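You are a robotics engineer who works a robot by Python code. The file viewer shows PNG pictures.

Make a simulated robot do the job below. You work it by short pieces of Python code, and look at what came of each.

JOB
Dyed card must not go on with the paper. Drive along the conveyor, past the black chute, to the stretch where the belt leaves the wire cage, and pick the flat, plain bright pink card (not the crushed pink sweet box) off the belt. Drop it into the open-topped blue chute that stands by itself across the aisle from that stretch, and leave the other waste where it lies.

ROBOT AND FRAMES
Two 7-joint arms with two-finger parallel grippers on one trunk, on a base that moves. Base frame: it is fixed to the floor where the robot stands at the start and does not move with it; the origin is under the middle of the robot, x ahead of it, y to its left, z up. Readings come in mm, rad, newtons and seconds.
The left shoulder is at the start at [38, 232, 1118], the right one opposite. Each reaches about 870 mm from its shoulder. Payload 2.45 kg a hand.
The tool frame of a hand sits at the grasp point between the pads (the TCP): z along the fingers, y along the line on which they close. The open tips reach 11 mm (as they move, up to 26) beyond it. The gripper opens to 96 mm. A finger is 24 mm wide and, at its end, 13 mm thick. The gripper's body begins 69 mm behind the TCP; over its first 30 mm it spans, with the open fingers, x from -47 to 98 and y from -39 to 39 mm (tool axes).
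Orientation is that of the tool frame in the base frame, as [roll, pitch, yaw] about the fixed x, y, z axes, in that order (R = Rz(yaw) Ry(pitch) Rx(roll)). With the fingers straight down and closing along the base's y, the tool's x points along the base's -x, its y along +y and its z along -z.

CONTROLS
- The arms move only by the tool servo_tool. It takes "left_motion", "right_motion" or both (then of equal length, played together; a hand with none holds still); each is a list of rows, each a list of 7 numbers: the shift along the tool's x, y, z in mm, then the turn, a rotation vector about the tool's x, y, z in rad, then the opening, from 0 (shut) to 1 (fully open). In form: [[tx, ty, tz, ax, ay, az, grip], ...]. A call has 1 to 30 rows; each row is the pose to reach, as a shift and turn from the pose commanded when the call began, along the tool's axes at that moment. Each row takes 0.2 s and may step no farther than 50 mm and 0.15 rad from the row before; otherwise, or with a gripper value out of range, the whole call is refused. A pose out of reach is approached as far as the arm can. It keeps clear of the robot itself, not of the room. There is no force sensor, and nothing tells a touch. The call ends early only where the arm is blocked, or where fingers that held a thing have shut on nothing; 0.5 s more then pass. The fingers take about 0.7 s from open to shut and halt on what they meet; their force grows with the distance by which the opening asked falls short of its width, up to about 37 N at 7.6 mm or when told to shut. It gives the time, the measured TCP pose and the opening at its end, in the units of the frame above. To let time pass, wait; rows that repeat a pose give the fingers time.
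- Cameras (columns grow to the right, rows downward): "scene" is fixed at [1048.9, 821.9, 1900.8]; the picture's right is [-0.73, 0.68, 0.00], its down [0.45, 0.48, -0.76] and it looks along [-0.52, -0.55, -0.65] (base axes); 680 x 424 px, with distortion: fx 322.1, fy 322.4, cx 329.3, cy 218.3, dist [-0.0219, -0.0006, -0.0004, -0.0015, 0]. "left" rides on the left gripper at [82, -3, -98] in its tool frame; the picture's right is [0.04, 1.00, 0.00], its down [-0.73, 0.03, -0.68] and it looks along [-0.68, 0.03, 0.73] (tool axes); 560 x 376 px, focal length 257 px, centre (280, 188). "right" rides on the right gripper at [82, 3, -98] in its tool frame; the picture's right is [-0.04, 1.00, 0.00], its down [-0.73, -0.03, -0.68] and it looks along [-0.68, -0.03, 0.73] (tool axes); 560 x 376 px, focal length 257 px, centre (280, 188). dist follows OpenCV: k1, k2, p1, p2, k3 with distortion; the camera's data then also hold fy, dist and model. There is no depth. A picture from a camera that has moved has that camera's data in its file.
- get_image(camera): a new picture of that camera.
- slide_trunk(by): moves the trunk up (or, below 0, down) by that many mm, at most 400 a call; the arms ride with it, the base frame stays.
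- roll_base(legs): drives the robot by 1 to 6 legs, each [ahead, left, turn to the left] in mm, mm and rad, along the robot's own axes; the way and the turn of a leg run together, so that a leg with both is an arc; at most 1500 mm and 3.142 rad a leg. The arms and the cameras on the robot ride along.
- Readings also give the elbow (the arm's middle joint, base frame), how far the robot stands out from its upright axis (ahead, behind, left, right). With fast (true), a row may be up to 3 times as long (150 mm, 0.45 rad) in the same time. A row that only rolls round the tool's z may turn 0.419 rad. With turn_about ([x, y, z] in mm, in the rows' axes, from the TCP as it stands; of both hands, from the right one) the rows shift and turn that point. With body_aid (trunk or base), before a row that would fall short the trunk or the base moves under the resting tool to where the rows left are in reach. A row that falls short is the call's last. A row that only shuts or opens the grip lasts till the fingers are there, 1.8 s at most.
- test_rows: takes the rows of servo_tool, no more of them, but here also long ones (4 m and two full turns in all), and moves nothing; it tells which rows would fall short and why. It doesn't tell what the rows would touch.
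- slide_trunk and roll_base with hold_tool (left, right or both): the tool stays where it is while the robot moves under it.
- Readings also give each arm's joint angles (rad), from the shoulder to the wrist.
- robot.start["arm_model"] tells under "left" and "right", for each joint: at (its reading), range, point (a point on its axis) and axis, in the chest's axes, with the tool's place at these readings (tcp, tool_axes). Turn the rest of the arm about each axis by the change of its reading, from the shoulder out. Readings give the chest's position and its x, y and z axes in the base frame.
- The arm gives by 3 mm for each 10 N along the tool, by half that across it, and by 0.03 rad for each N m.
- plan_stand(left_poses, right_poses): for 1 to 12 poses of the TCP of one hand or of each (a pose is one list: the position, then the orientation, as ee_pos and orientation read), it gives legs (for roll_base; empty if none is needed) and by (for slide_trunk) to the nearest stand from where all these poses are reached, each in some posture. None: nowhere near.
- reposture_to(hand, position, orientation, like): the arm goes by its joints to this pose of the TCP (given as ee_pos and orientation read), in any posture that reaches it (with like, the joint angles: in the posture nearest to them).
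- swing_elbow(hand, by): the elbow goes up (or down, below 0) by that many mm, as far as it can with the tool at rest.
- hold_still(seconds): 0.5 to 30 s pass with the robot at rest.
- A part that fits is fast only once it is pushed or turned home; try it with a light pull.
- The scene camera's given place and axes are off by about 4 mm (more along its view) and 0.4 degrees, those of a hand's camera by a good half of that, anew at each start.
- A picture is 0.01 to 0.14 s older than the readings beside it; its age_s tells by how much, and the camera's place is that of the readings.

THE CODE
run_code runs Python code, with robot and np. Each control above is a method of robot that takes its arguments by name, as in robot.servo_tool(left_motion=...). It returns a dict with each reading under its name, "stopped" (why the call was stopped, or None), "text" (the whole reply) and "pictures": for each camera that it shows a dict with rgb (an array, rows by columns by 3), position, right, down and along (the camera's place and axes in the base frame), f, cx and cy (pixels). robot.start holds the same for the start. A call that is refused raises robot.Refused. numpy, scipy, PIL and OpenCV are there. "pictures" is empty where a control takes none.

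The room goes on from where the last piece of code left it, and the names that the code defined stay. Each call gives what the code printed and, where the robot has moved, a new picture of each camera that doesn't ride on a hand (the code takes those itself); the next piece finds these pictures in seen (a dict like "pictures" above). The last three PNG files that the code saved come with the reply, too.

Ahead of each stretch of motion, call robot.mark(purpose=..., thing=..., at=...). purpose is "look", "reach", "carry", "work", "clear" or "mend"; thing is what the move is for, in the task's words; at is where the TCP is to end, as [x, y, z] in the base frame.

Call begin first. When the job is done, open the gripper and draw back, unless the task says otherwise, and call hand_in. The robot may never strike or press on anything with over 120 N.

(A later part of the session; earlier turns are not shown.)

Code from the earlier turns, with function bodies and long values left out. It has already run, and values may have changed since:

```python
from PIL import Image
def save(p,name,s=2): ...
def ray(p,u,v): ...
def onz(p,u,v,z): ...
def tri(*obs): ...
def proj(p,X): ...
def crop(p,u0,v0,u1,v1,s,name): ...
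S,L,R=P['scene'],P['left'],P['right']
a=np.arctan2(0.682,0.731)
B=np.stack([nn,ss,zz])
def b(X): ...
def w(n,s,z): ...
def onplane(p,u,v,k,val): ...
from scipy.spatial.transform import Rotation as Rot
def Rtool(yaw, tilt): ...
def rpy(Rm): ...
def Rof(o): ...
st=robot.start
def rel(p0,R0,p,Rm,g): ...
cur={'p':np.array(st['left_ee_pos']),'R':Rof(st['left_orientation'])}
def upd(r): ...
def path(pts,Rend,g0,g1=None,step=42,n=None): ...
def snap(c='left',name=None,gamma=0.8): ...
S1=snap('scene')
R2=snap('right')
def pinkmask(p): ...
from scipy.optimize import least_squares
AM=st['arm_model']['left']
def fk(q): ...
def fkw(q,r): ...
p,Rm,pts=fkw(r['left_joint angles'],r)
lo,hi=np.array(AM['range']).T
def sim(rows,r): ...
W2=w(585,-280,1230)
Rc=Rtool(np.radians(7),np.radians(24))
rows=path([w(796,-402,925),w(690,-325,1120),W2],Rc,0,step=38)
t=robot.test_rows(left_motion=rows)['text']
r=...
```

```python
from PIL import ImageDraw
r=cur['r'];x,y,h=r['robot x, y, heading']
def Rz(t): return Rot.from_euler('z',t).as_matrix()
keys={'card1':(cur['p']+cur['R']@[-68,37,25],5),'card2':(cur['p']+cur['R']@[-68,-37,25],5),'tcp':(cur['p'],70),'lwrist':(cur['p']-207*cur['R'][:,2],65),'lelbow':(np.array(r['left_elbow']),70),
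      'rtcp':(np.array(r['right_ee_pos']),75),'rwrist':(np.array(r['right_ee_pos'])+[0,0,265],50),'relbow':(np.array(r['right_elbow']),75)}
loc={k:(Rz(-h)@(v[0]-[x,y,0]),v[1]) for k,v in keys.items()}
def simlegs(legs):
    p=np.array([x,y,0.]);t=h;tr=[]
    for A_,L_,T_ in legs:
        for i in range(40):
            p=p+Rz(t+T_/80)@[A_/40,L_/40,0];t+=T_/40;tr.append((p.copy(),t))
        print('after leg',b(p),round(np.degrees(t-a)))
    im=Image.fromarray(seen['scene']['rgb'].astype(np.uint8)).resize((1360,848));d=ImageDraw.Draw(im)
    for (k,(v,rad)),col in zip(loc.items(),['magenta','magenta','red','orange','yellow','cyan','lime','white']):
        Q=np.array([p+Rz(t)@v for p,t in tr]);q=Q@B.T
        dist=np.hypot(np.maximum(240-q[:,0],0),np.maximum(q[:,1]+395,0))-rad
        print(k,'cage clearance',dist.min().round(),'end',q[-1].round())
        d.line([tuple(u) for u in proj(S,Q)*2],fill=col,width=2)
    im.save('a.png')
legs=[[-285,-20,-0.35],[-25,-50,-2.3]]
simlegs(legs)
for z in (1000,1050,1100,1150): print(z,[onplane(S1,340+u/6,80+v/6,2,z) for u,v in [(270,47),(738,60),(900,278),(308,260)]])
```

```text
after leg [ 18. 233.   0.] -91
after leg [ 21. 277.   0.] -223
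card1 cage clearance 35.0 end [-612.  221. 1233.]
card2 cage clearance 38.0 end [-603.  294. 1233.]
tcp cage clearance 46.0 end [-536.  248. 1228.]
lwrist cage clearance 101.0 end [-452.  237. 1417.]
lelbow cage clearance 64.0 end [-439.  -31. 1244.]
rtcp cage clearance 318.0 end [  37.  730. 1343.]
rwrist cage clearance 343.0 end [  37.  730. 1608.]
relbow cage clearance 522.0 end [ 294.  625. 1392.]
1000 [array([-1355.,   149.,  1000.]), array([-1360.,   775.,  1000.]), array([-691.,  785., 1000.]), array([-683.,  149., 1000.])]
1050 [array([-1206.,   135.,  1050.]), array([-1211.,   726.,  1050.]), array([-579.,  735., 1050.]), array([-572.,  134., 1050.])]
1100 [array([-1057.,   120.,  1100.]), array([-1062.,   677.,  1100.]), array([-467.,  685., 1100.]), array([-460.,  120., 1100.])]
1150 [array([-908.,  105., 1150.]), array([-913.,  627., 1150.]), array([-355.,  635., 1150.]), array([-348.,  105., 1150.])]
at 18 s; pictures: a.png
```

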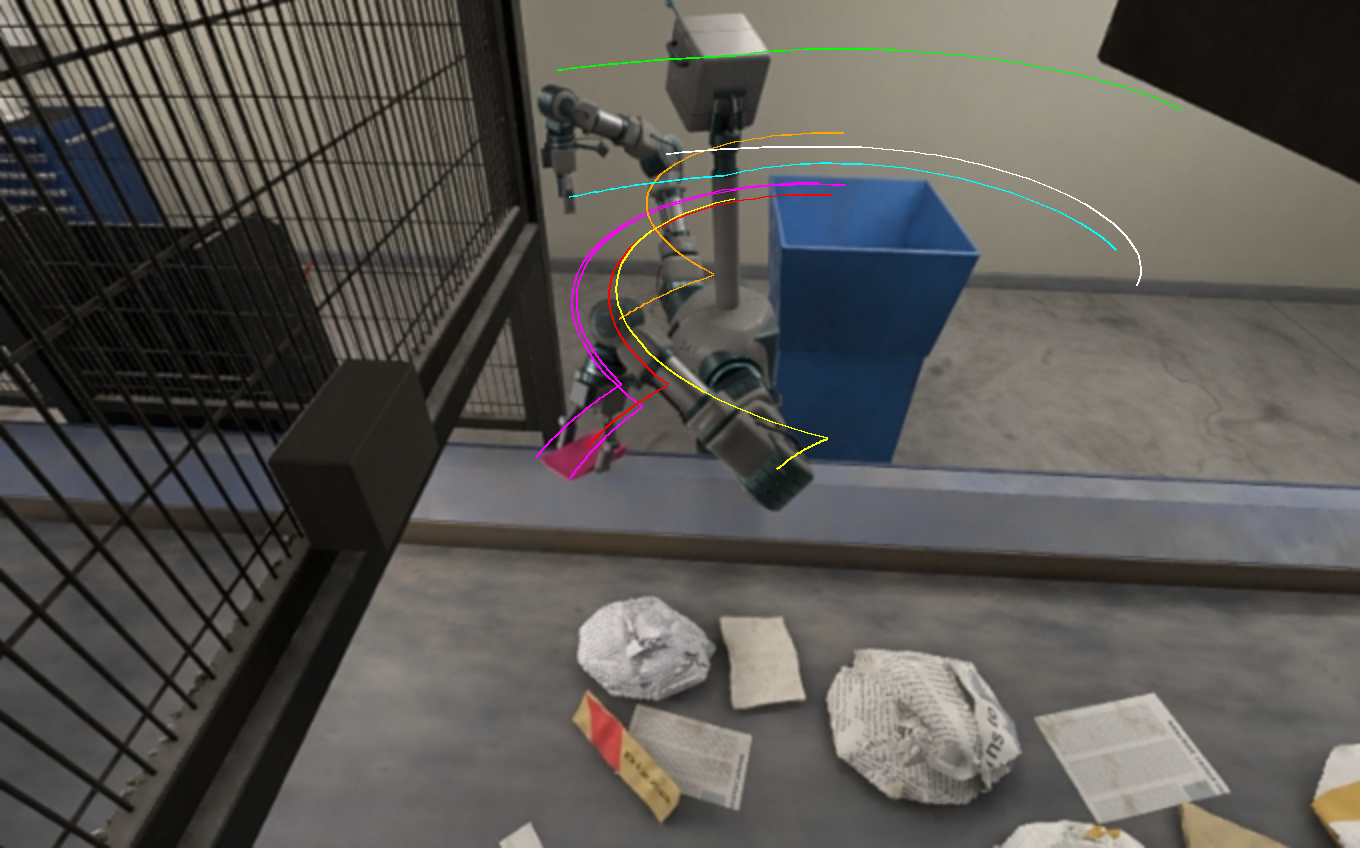

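```python
legs=[[-320,-25,-0.35],[-10,-30,-2.33]]
simlegs(legs)
robot.mark(purpose="carry",thing="flat bright pink card to the blue chute",at=[float(v) for v in w(-555,280,1228)])
r=robot.roll_base(legs=legs); upd(r)
x,y,h=r['robot x, y, heading']; print('base',b([x,y,0]),np.degrees(h-a))
L8=snap(); R8=snap('right')
```

```text
after leg [  8. 267.   0.] -91
after leg [  7. 292.   0.] -225
card1 cage clearance 65.0 end [-628.  254. 1233.]
card2 cage clearance 39.0 end [-616.  327. 1233.]
tcp cage clearance 47.0 end [-551.  279. 1228.]
lwrist cage clearance 101.0 end [-468.  265. 1417.]
lelbow cage clearance 89.0 end [-463.   -3. 1244.]
rtcp cage clearance 319.0 end [  36.  744. 1343.]
rwrist cage clearance 344.0 end [  36.  744. 1608.]
relbow cage clearance 523.0 end [ 289.  631. 1392.]
time: 25.5
left_ee_pos: [-591.3, -176.6, 1227.6]
left_orientation: [3.139, 0.421, 0.599]
left_opening: 71.1
left_joint angles: [2.709, 1.201, -1.833, 1.934, -1.389, 2.011, -1.876]
left_elbow: [-331.3, -319.1, 1242.3]
right_ee_pos: [-490.5, 563.5, 1343.7]
right_orientation: [3.14, -0.001, -0.024]
right_opening: 96.1
right_joint angles: [0.169, 2.443, 0.56, 1.541, -0.586, 2.014, -2.697]
right_elbow: [-228.8, 660.7, 1393.3]
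trunk travel left (down, up): [-286.0, 281.0]
robot x, y, heading: [-199.9, 218.0, 3.12]
stands out: [427.0, 307.0, 615.0, 521.0]
chest position: [-218.6, 220.0, 1117.6]
chest axes: [[-0.9955, 0.0249, -0.091], [-0.025, -0.9997, -0.0001], [-0.0909, 0.0022, 0.9959]]
belt axes: tcp [-553.  274. 1228.] elbow [-460.   -7. 1242.]
base [  3. 296.   0.] 135.7489386708022
at 26 s; pictures: scene, a.png, left.png, right.png
```

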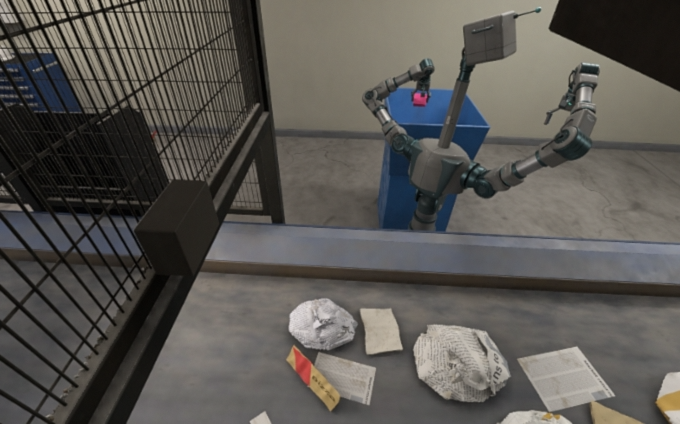

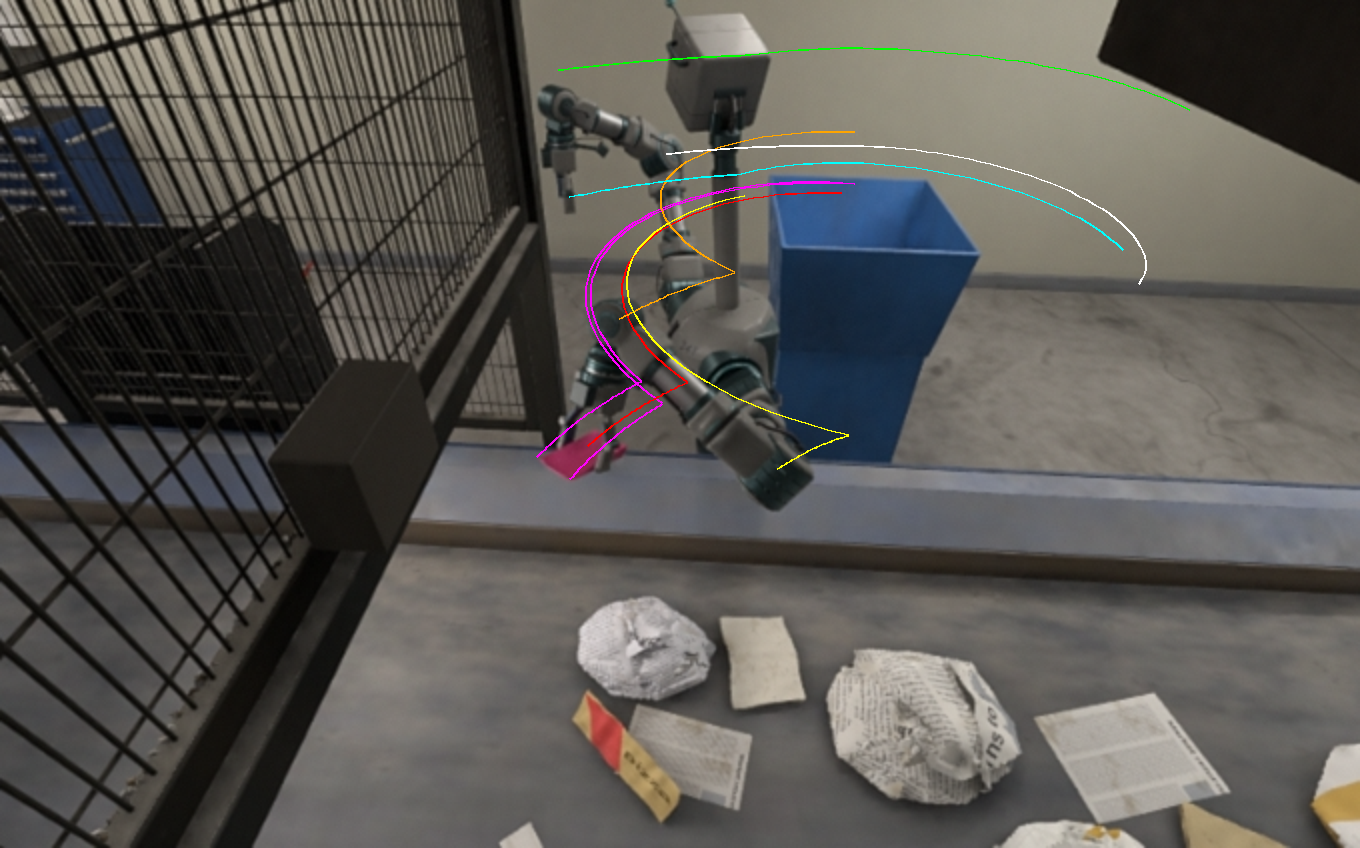

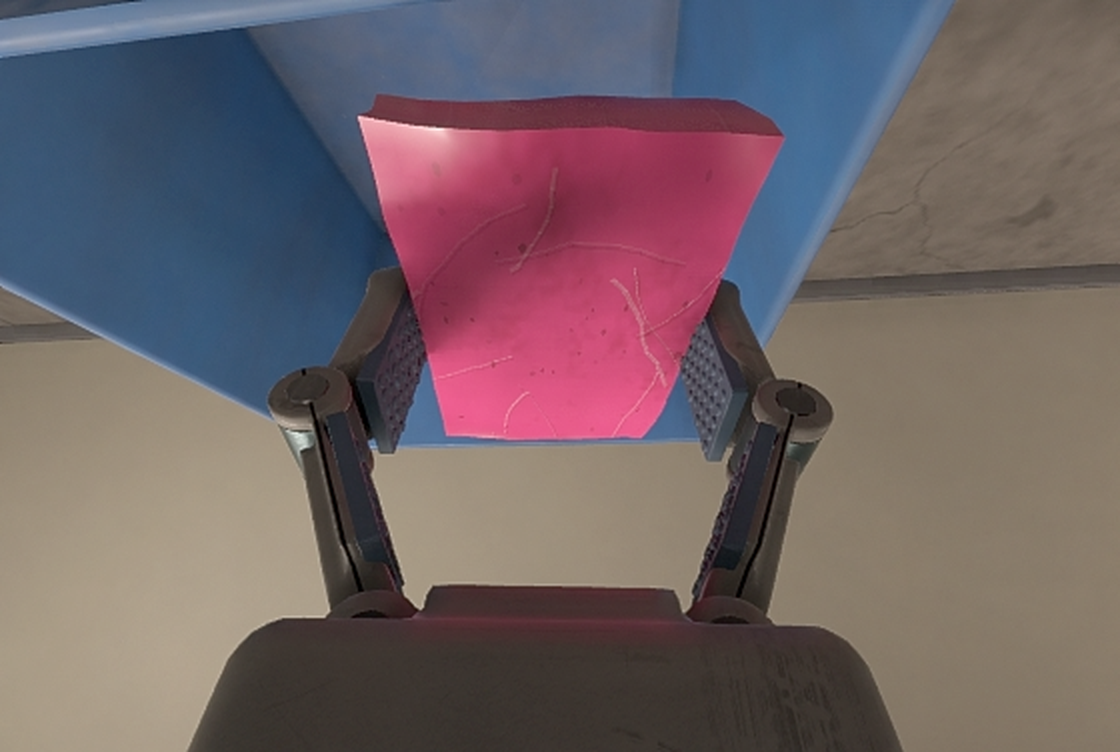

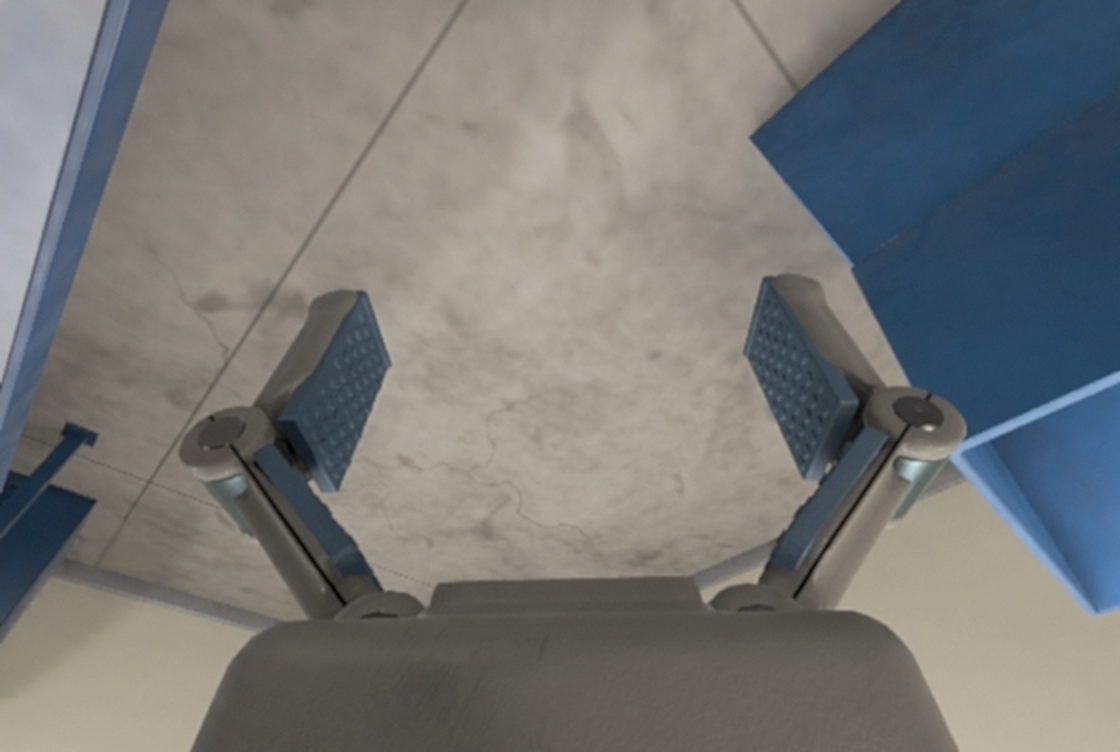

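```python
c1=tri((S1,340+900/6-.5,80+278/6-.5),(R8,474,229));c2=tri((S1,340+738/6-.5,80+60/6-.5),(R8,547,307))
print(b(c1[0]),c1[1],b(c2[0]),c2[1],'foot',onplane(R8,375,68,2,0))
zr=c1[0][2]
print([onplane(L8,u,v,2,zr) for u,v in [(0,24),(200,2),(0,143),(134,209),(477,0),(383,172),(280,223)]])
for n_,s_,z_ in [(-770,380,1120),(-740,370,1100)]:
    D=w(n_,s_,z_);Rd=Rtool(a+np.radians(170),np.radians(15))
    rows=path([w(-690,345,1195),D],Rd,0,step=38)
    print(robot.test_rows(left_motion=rows)['text'],sim(rows,cur['r']))
```

```text
[-572.  726. 1061.] [4.9, 4.9] [-1188.   714.  1068.] [6.0, 6.0] foot [-602.  675.    0.]
[array([-564.,  530., 1061.]), array([-565.,  343., 1061.]), array([-737.,  749., 1061.]), array([-1070.,   744.,  1061.]), array([-587.,  120., 1061.]), array([-895.,  118., 1061.]), array([-1240.,   354.,  1061.])]
every row is in reach (array([ 2.204,  0.82 , -1.94 ,  1.   , -1.465,  1.607, -2.421]), array([-508.,  145., 1239.]), np.float64(0.0))
every row is in reach (array([ 2.237,  0.931, -1.958,  1.243, -1.484,  1.592, -2.288]), array([-508.,  107., 1231.]), np.float64(0.0))
at 26 s; pictures: scene
```

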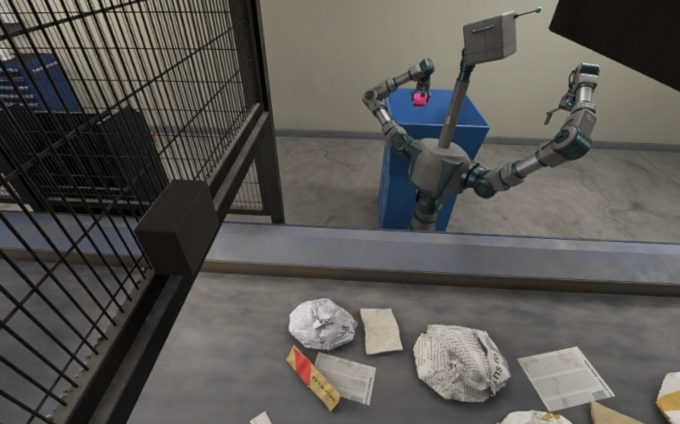

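```python
D=w(-795,395,1065);Rd=Rtool(a+np.radians(170),np.radians(17))
rows=path([w(-700,347,1180),D],Rd,0,step=38)
t=robot.test_rows(left_motion=rows)['text'];print(t,sim(rows,cur['r']))
if t.startswith('every'):
    robot.mark(purpose="carry",thing="flat bright pink card into the blue chute",at=[float(v) for v in D])
    r=robot.servo_tool(left_motion=rows); upd(r)
    L9=snap()
    for n_,s_,z_,tl in [(-650,380,1160,-3),(-660,380,1150,-5)]:
        rows=path([w(-770,392,1110),w(n_,s_,z_)],Rtool(a+np.radians(170),np.radians(tl)),1)
        print(robot.test_rows(left_motion=rows)['text'],sim(rows,cur['r']))
```

```text
every row is in reach (array([ 2.097,  0.804, -1.954,  0.962, -1.489,  1.47 , -2.425]), array([-516.,  159., 1215.]), np.float64(0.0))
time: 28.1
left_ee_pos: [-852.0, -256.0, 1064.5]
left_orientation: [-3.139, 0.295, 0.58]
left_opening: 71.1
left_joint angles: [2.091, 0.822, -1.922, 0.977, -1.51, 1.484, -2.421]
left_elbow: [-484.7, -237.6, 1212.8]
right_ee_pos: [-491.5, 562.7, 1342.1]
right_orientation: [3.141, -0.001, -0.024]
right_opening: 96.1
right_joint angles: [0.173, 2.443, 0.56, 1.543, -0.585, 2.016, -2.695]
right_elbow: [-228.5, 661.3, 1390.8]
left joints allow a turn about the tool's z of: [0.524, -5.411]
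trunk travel left (down, up): [-286.0, 281.0]
robot x, y, heading: [-199.9, 218.0, 3.12]
stands out: [684.0, 306.0, 539.0, 520.0]
chest position: [-220.6, 218.6, 1117.1]
chest axes: [[-0.9954, 0.0242, -0.0922], [-0.0242, -0.9997, -0.0006], [-0.0922, 0.0016, 0.9957]]
belt axes: tcp [-798.  394. 1064.] elbow [-516.  157. 1213.]
every row is in reach (array([ 2.283,  0.847, -1.849,  1.189, -1.222,  1.935, -2.189]), array([-503.,  129., 1254.]), np.float64(0.0))
every row is in reach (array([ 2.25 ,  0.83 , -1.851,  1.124, -1.216,  1.942, -2.234]), array([-506.,  138., 1249.]), np.float64(0.0))
at 28 s; pictures: scene, left.png
```

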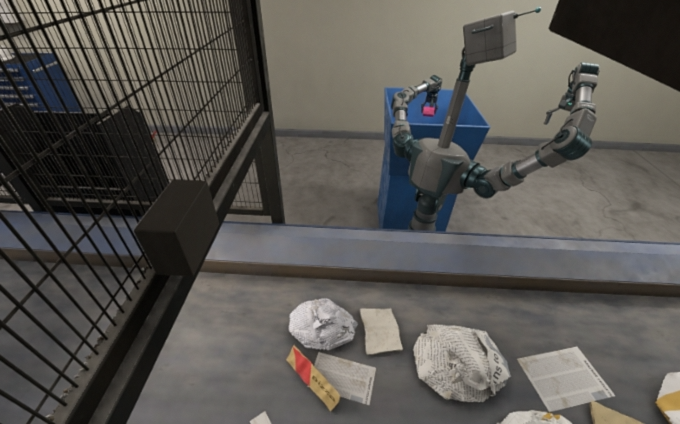

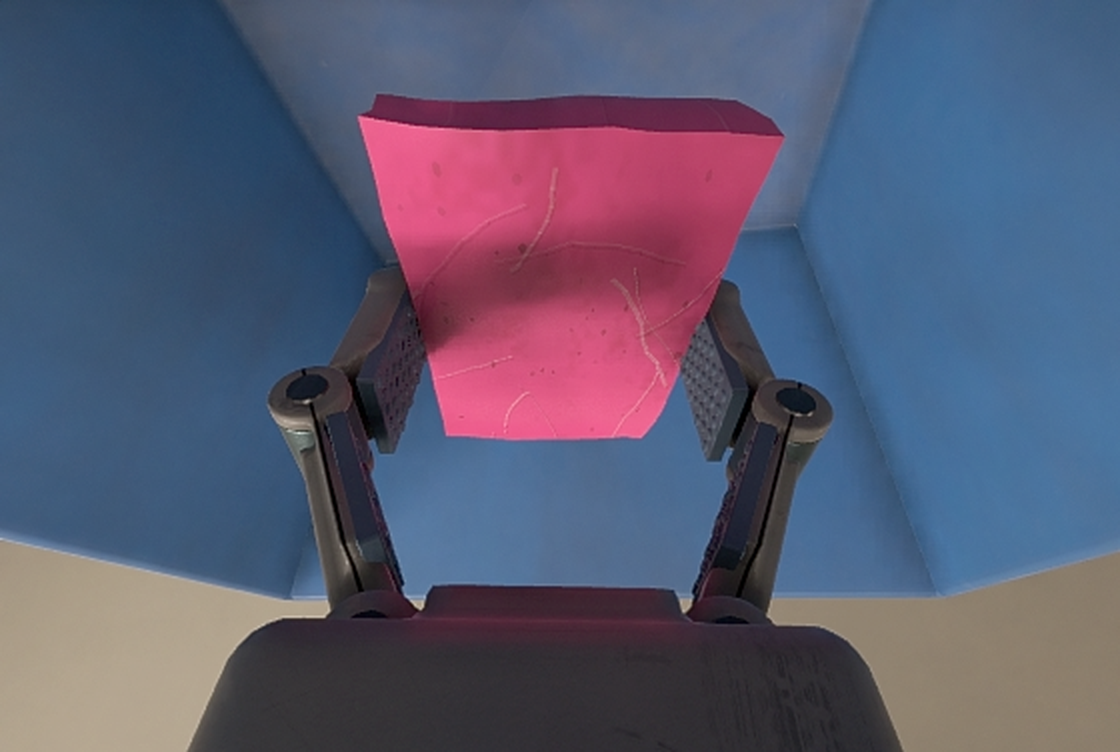

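```python
E=w(-640,365,1195)
rows=[[0,0,0,0,0,0,1.0]]+path([w(-765,390,1115),E],Rtool(a+np.radians(170),np.radians(3)),1,step=38)
t=robot.test_rows(left_motion=rows)['text'];print(t)
if t.startswith('every'):
    robot.mark(purpose="clear",thing="flat bright pink card",at=[float(v) for v in E])
    r=robot.servo_tool(left_motion=rows); upd(r)
    L10=snap(); S10=robot.get_image(camera='scene')['pictures']['scene']
    Image.fromarray(np.vstack([S['rgb'][270:],S10['rgb'][270:],np.abs(S['rgb'][270:].astype(int)-S10['rgb'][270:].astype(int)).clip(0,85)*3]).astype(np.uint8)).resize((1360,924)).save('a.png')
```

```text
every row is in reach
time: 31.4
left_ee_pos: [-714.8, -168.9, 1194.8]
left_orientation: [3.139, 0.048, 0.58]
left_opening: 95.5
left_joint angles: [2.452, 0.881, -1.962, 1.3, -1.21, 1.906, -2.161]
left_elbow: [-423.0, -252.4, 1278.7]
right_ee_pos: [-491.4, 563.0, 1341.9]
right_orientation: [3.141, -0.001, -0.024]
right_opening: 96.1
right_joint angles: [0.171, 2.443, 0.56, 1.543, -0.585, 2.016, -2.697]
right_elbow: [-224.7, 661.6, 1389.8]
left joints allow a turn about the tool's z of: [0.873, -5.236]
trunk travel left (down, up): [-286.0, 281.0]
robot x, y, heading: [-199.9, 218.0, 3.12]
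stands out: [552.0, 307.0, 553.0, 521.0]
chest position: [-219.0, 219.7, 1116.7]
chest axes: [[-0.9955, 0.0241, -0.0917], [-0.0242, -0.9997, -0.0003], [-0.0917, 0.0019, 0.9958]]
belt axes: tcp [-638.  364. 1195.] elbow [-481.  104. 1279.]
at 31 s; pictures: scene, left.png, a.png
```

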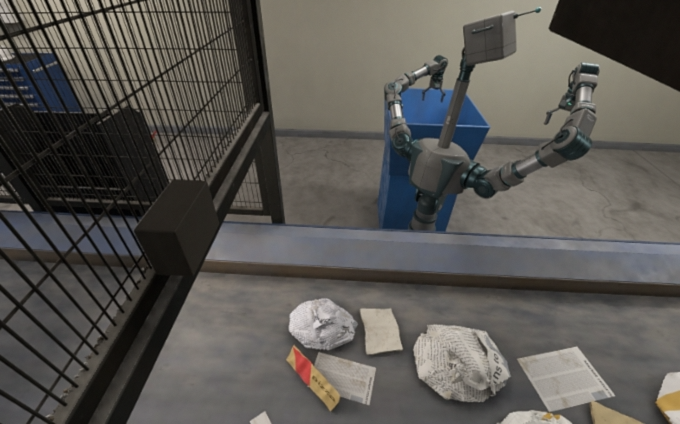

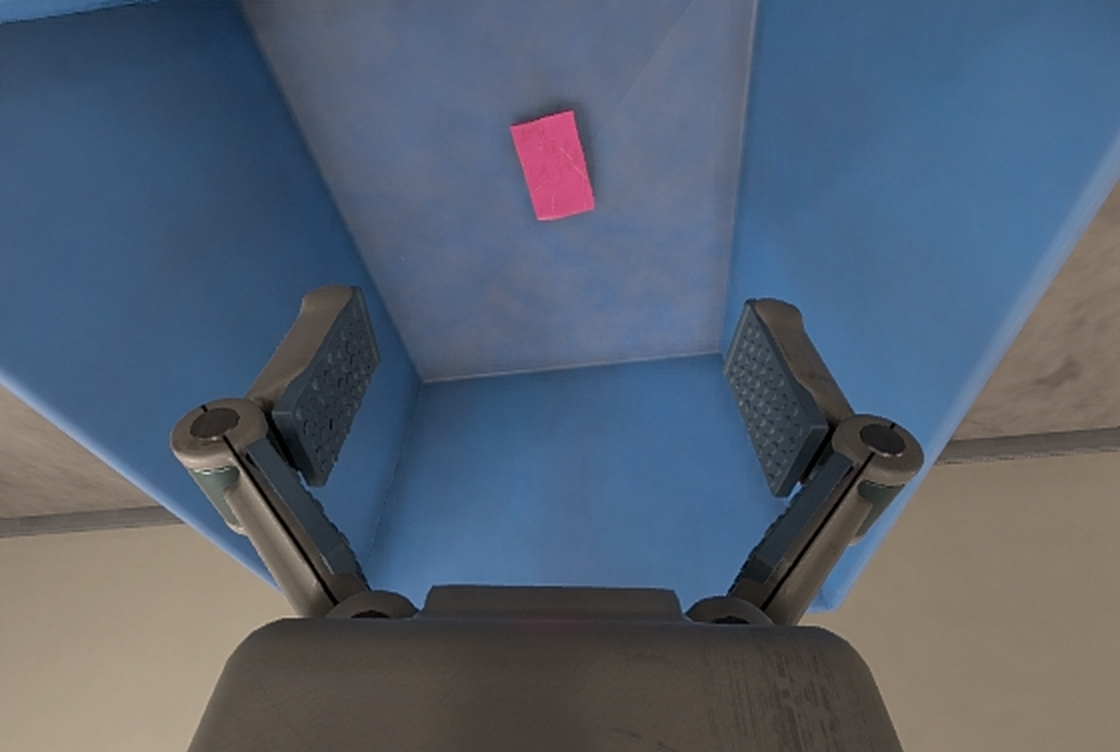

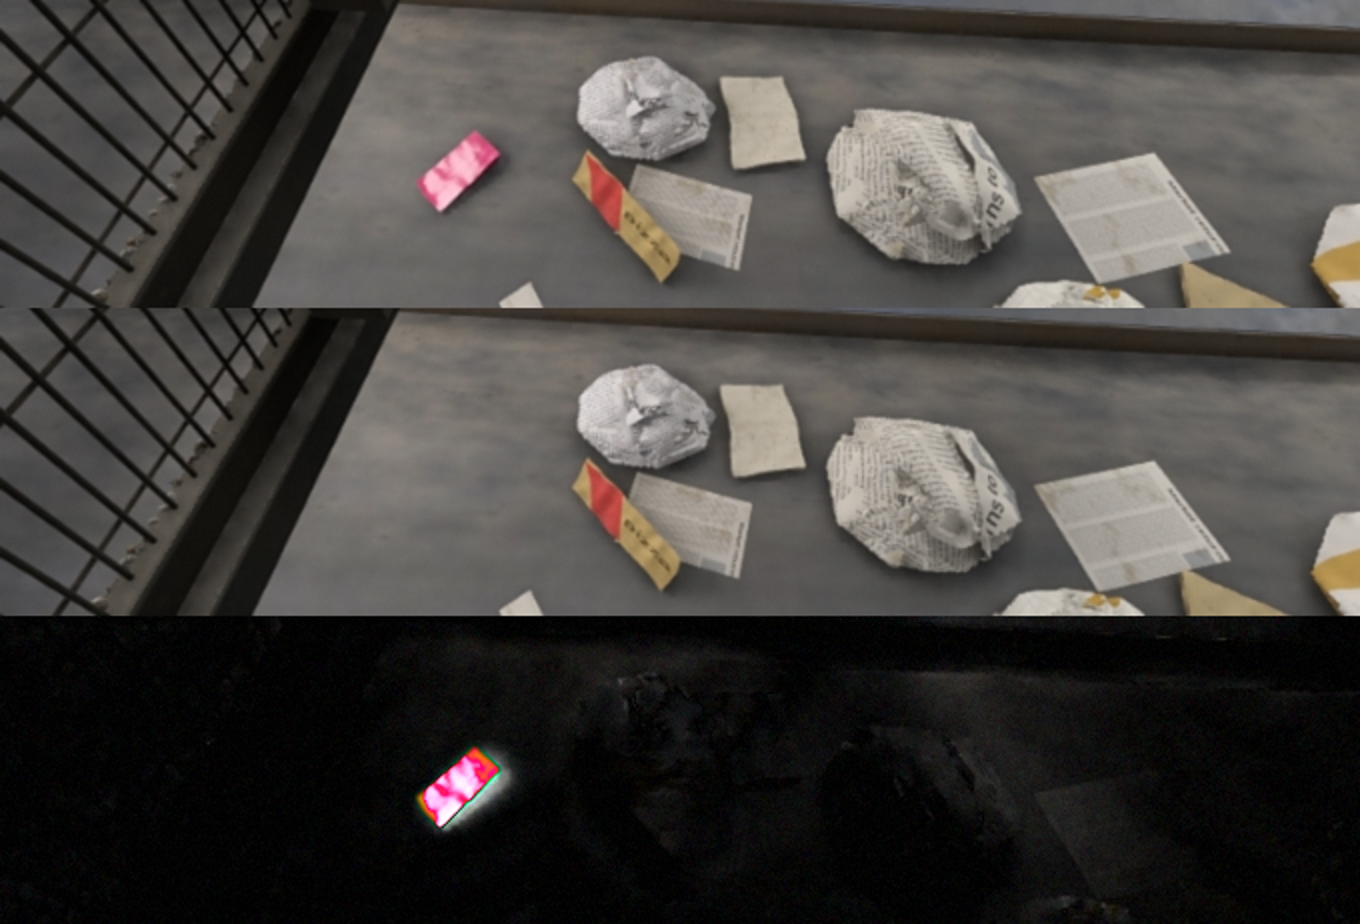

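Request:
hand_in()

```text
Handed in.
```

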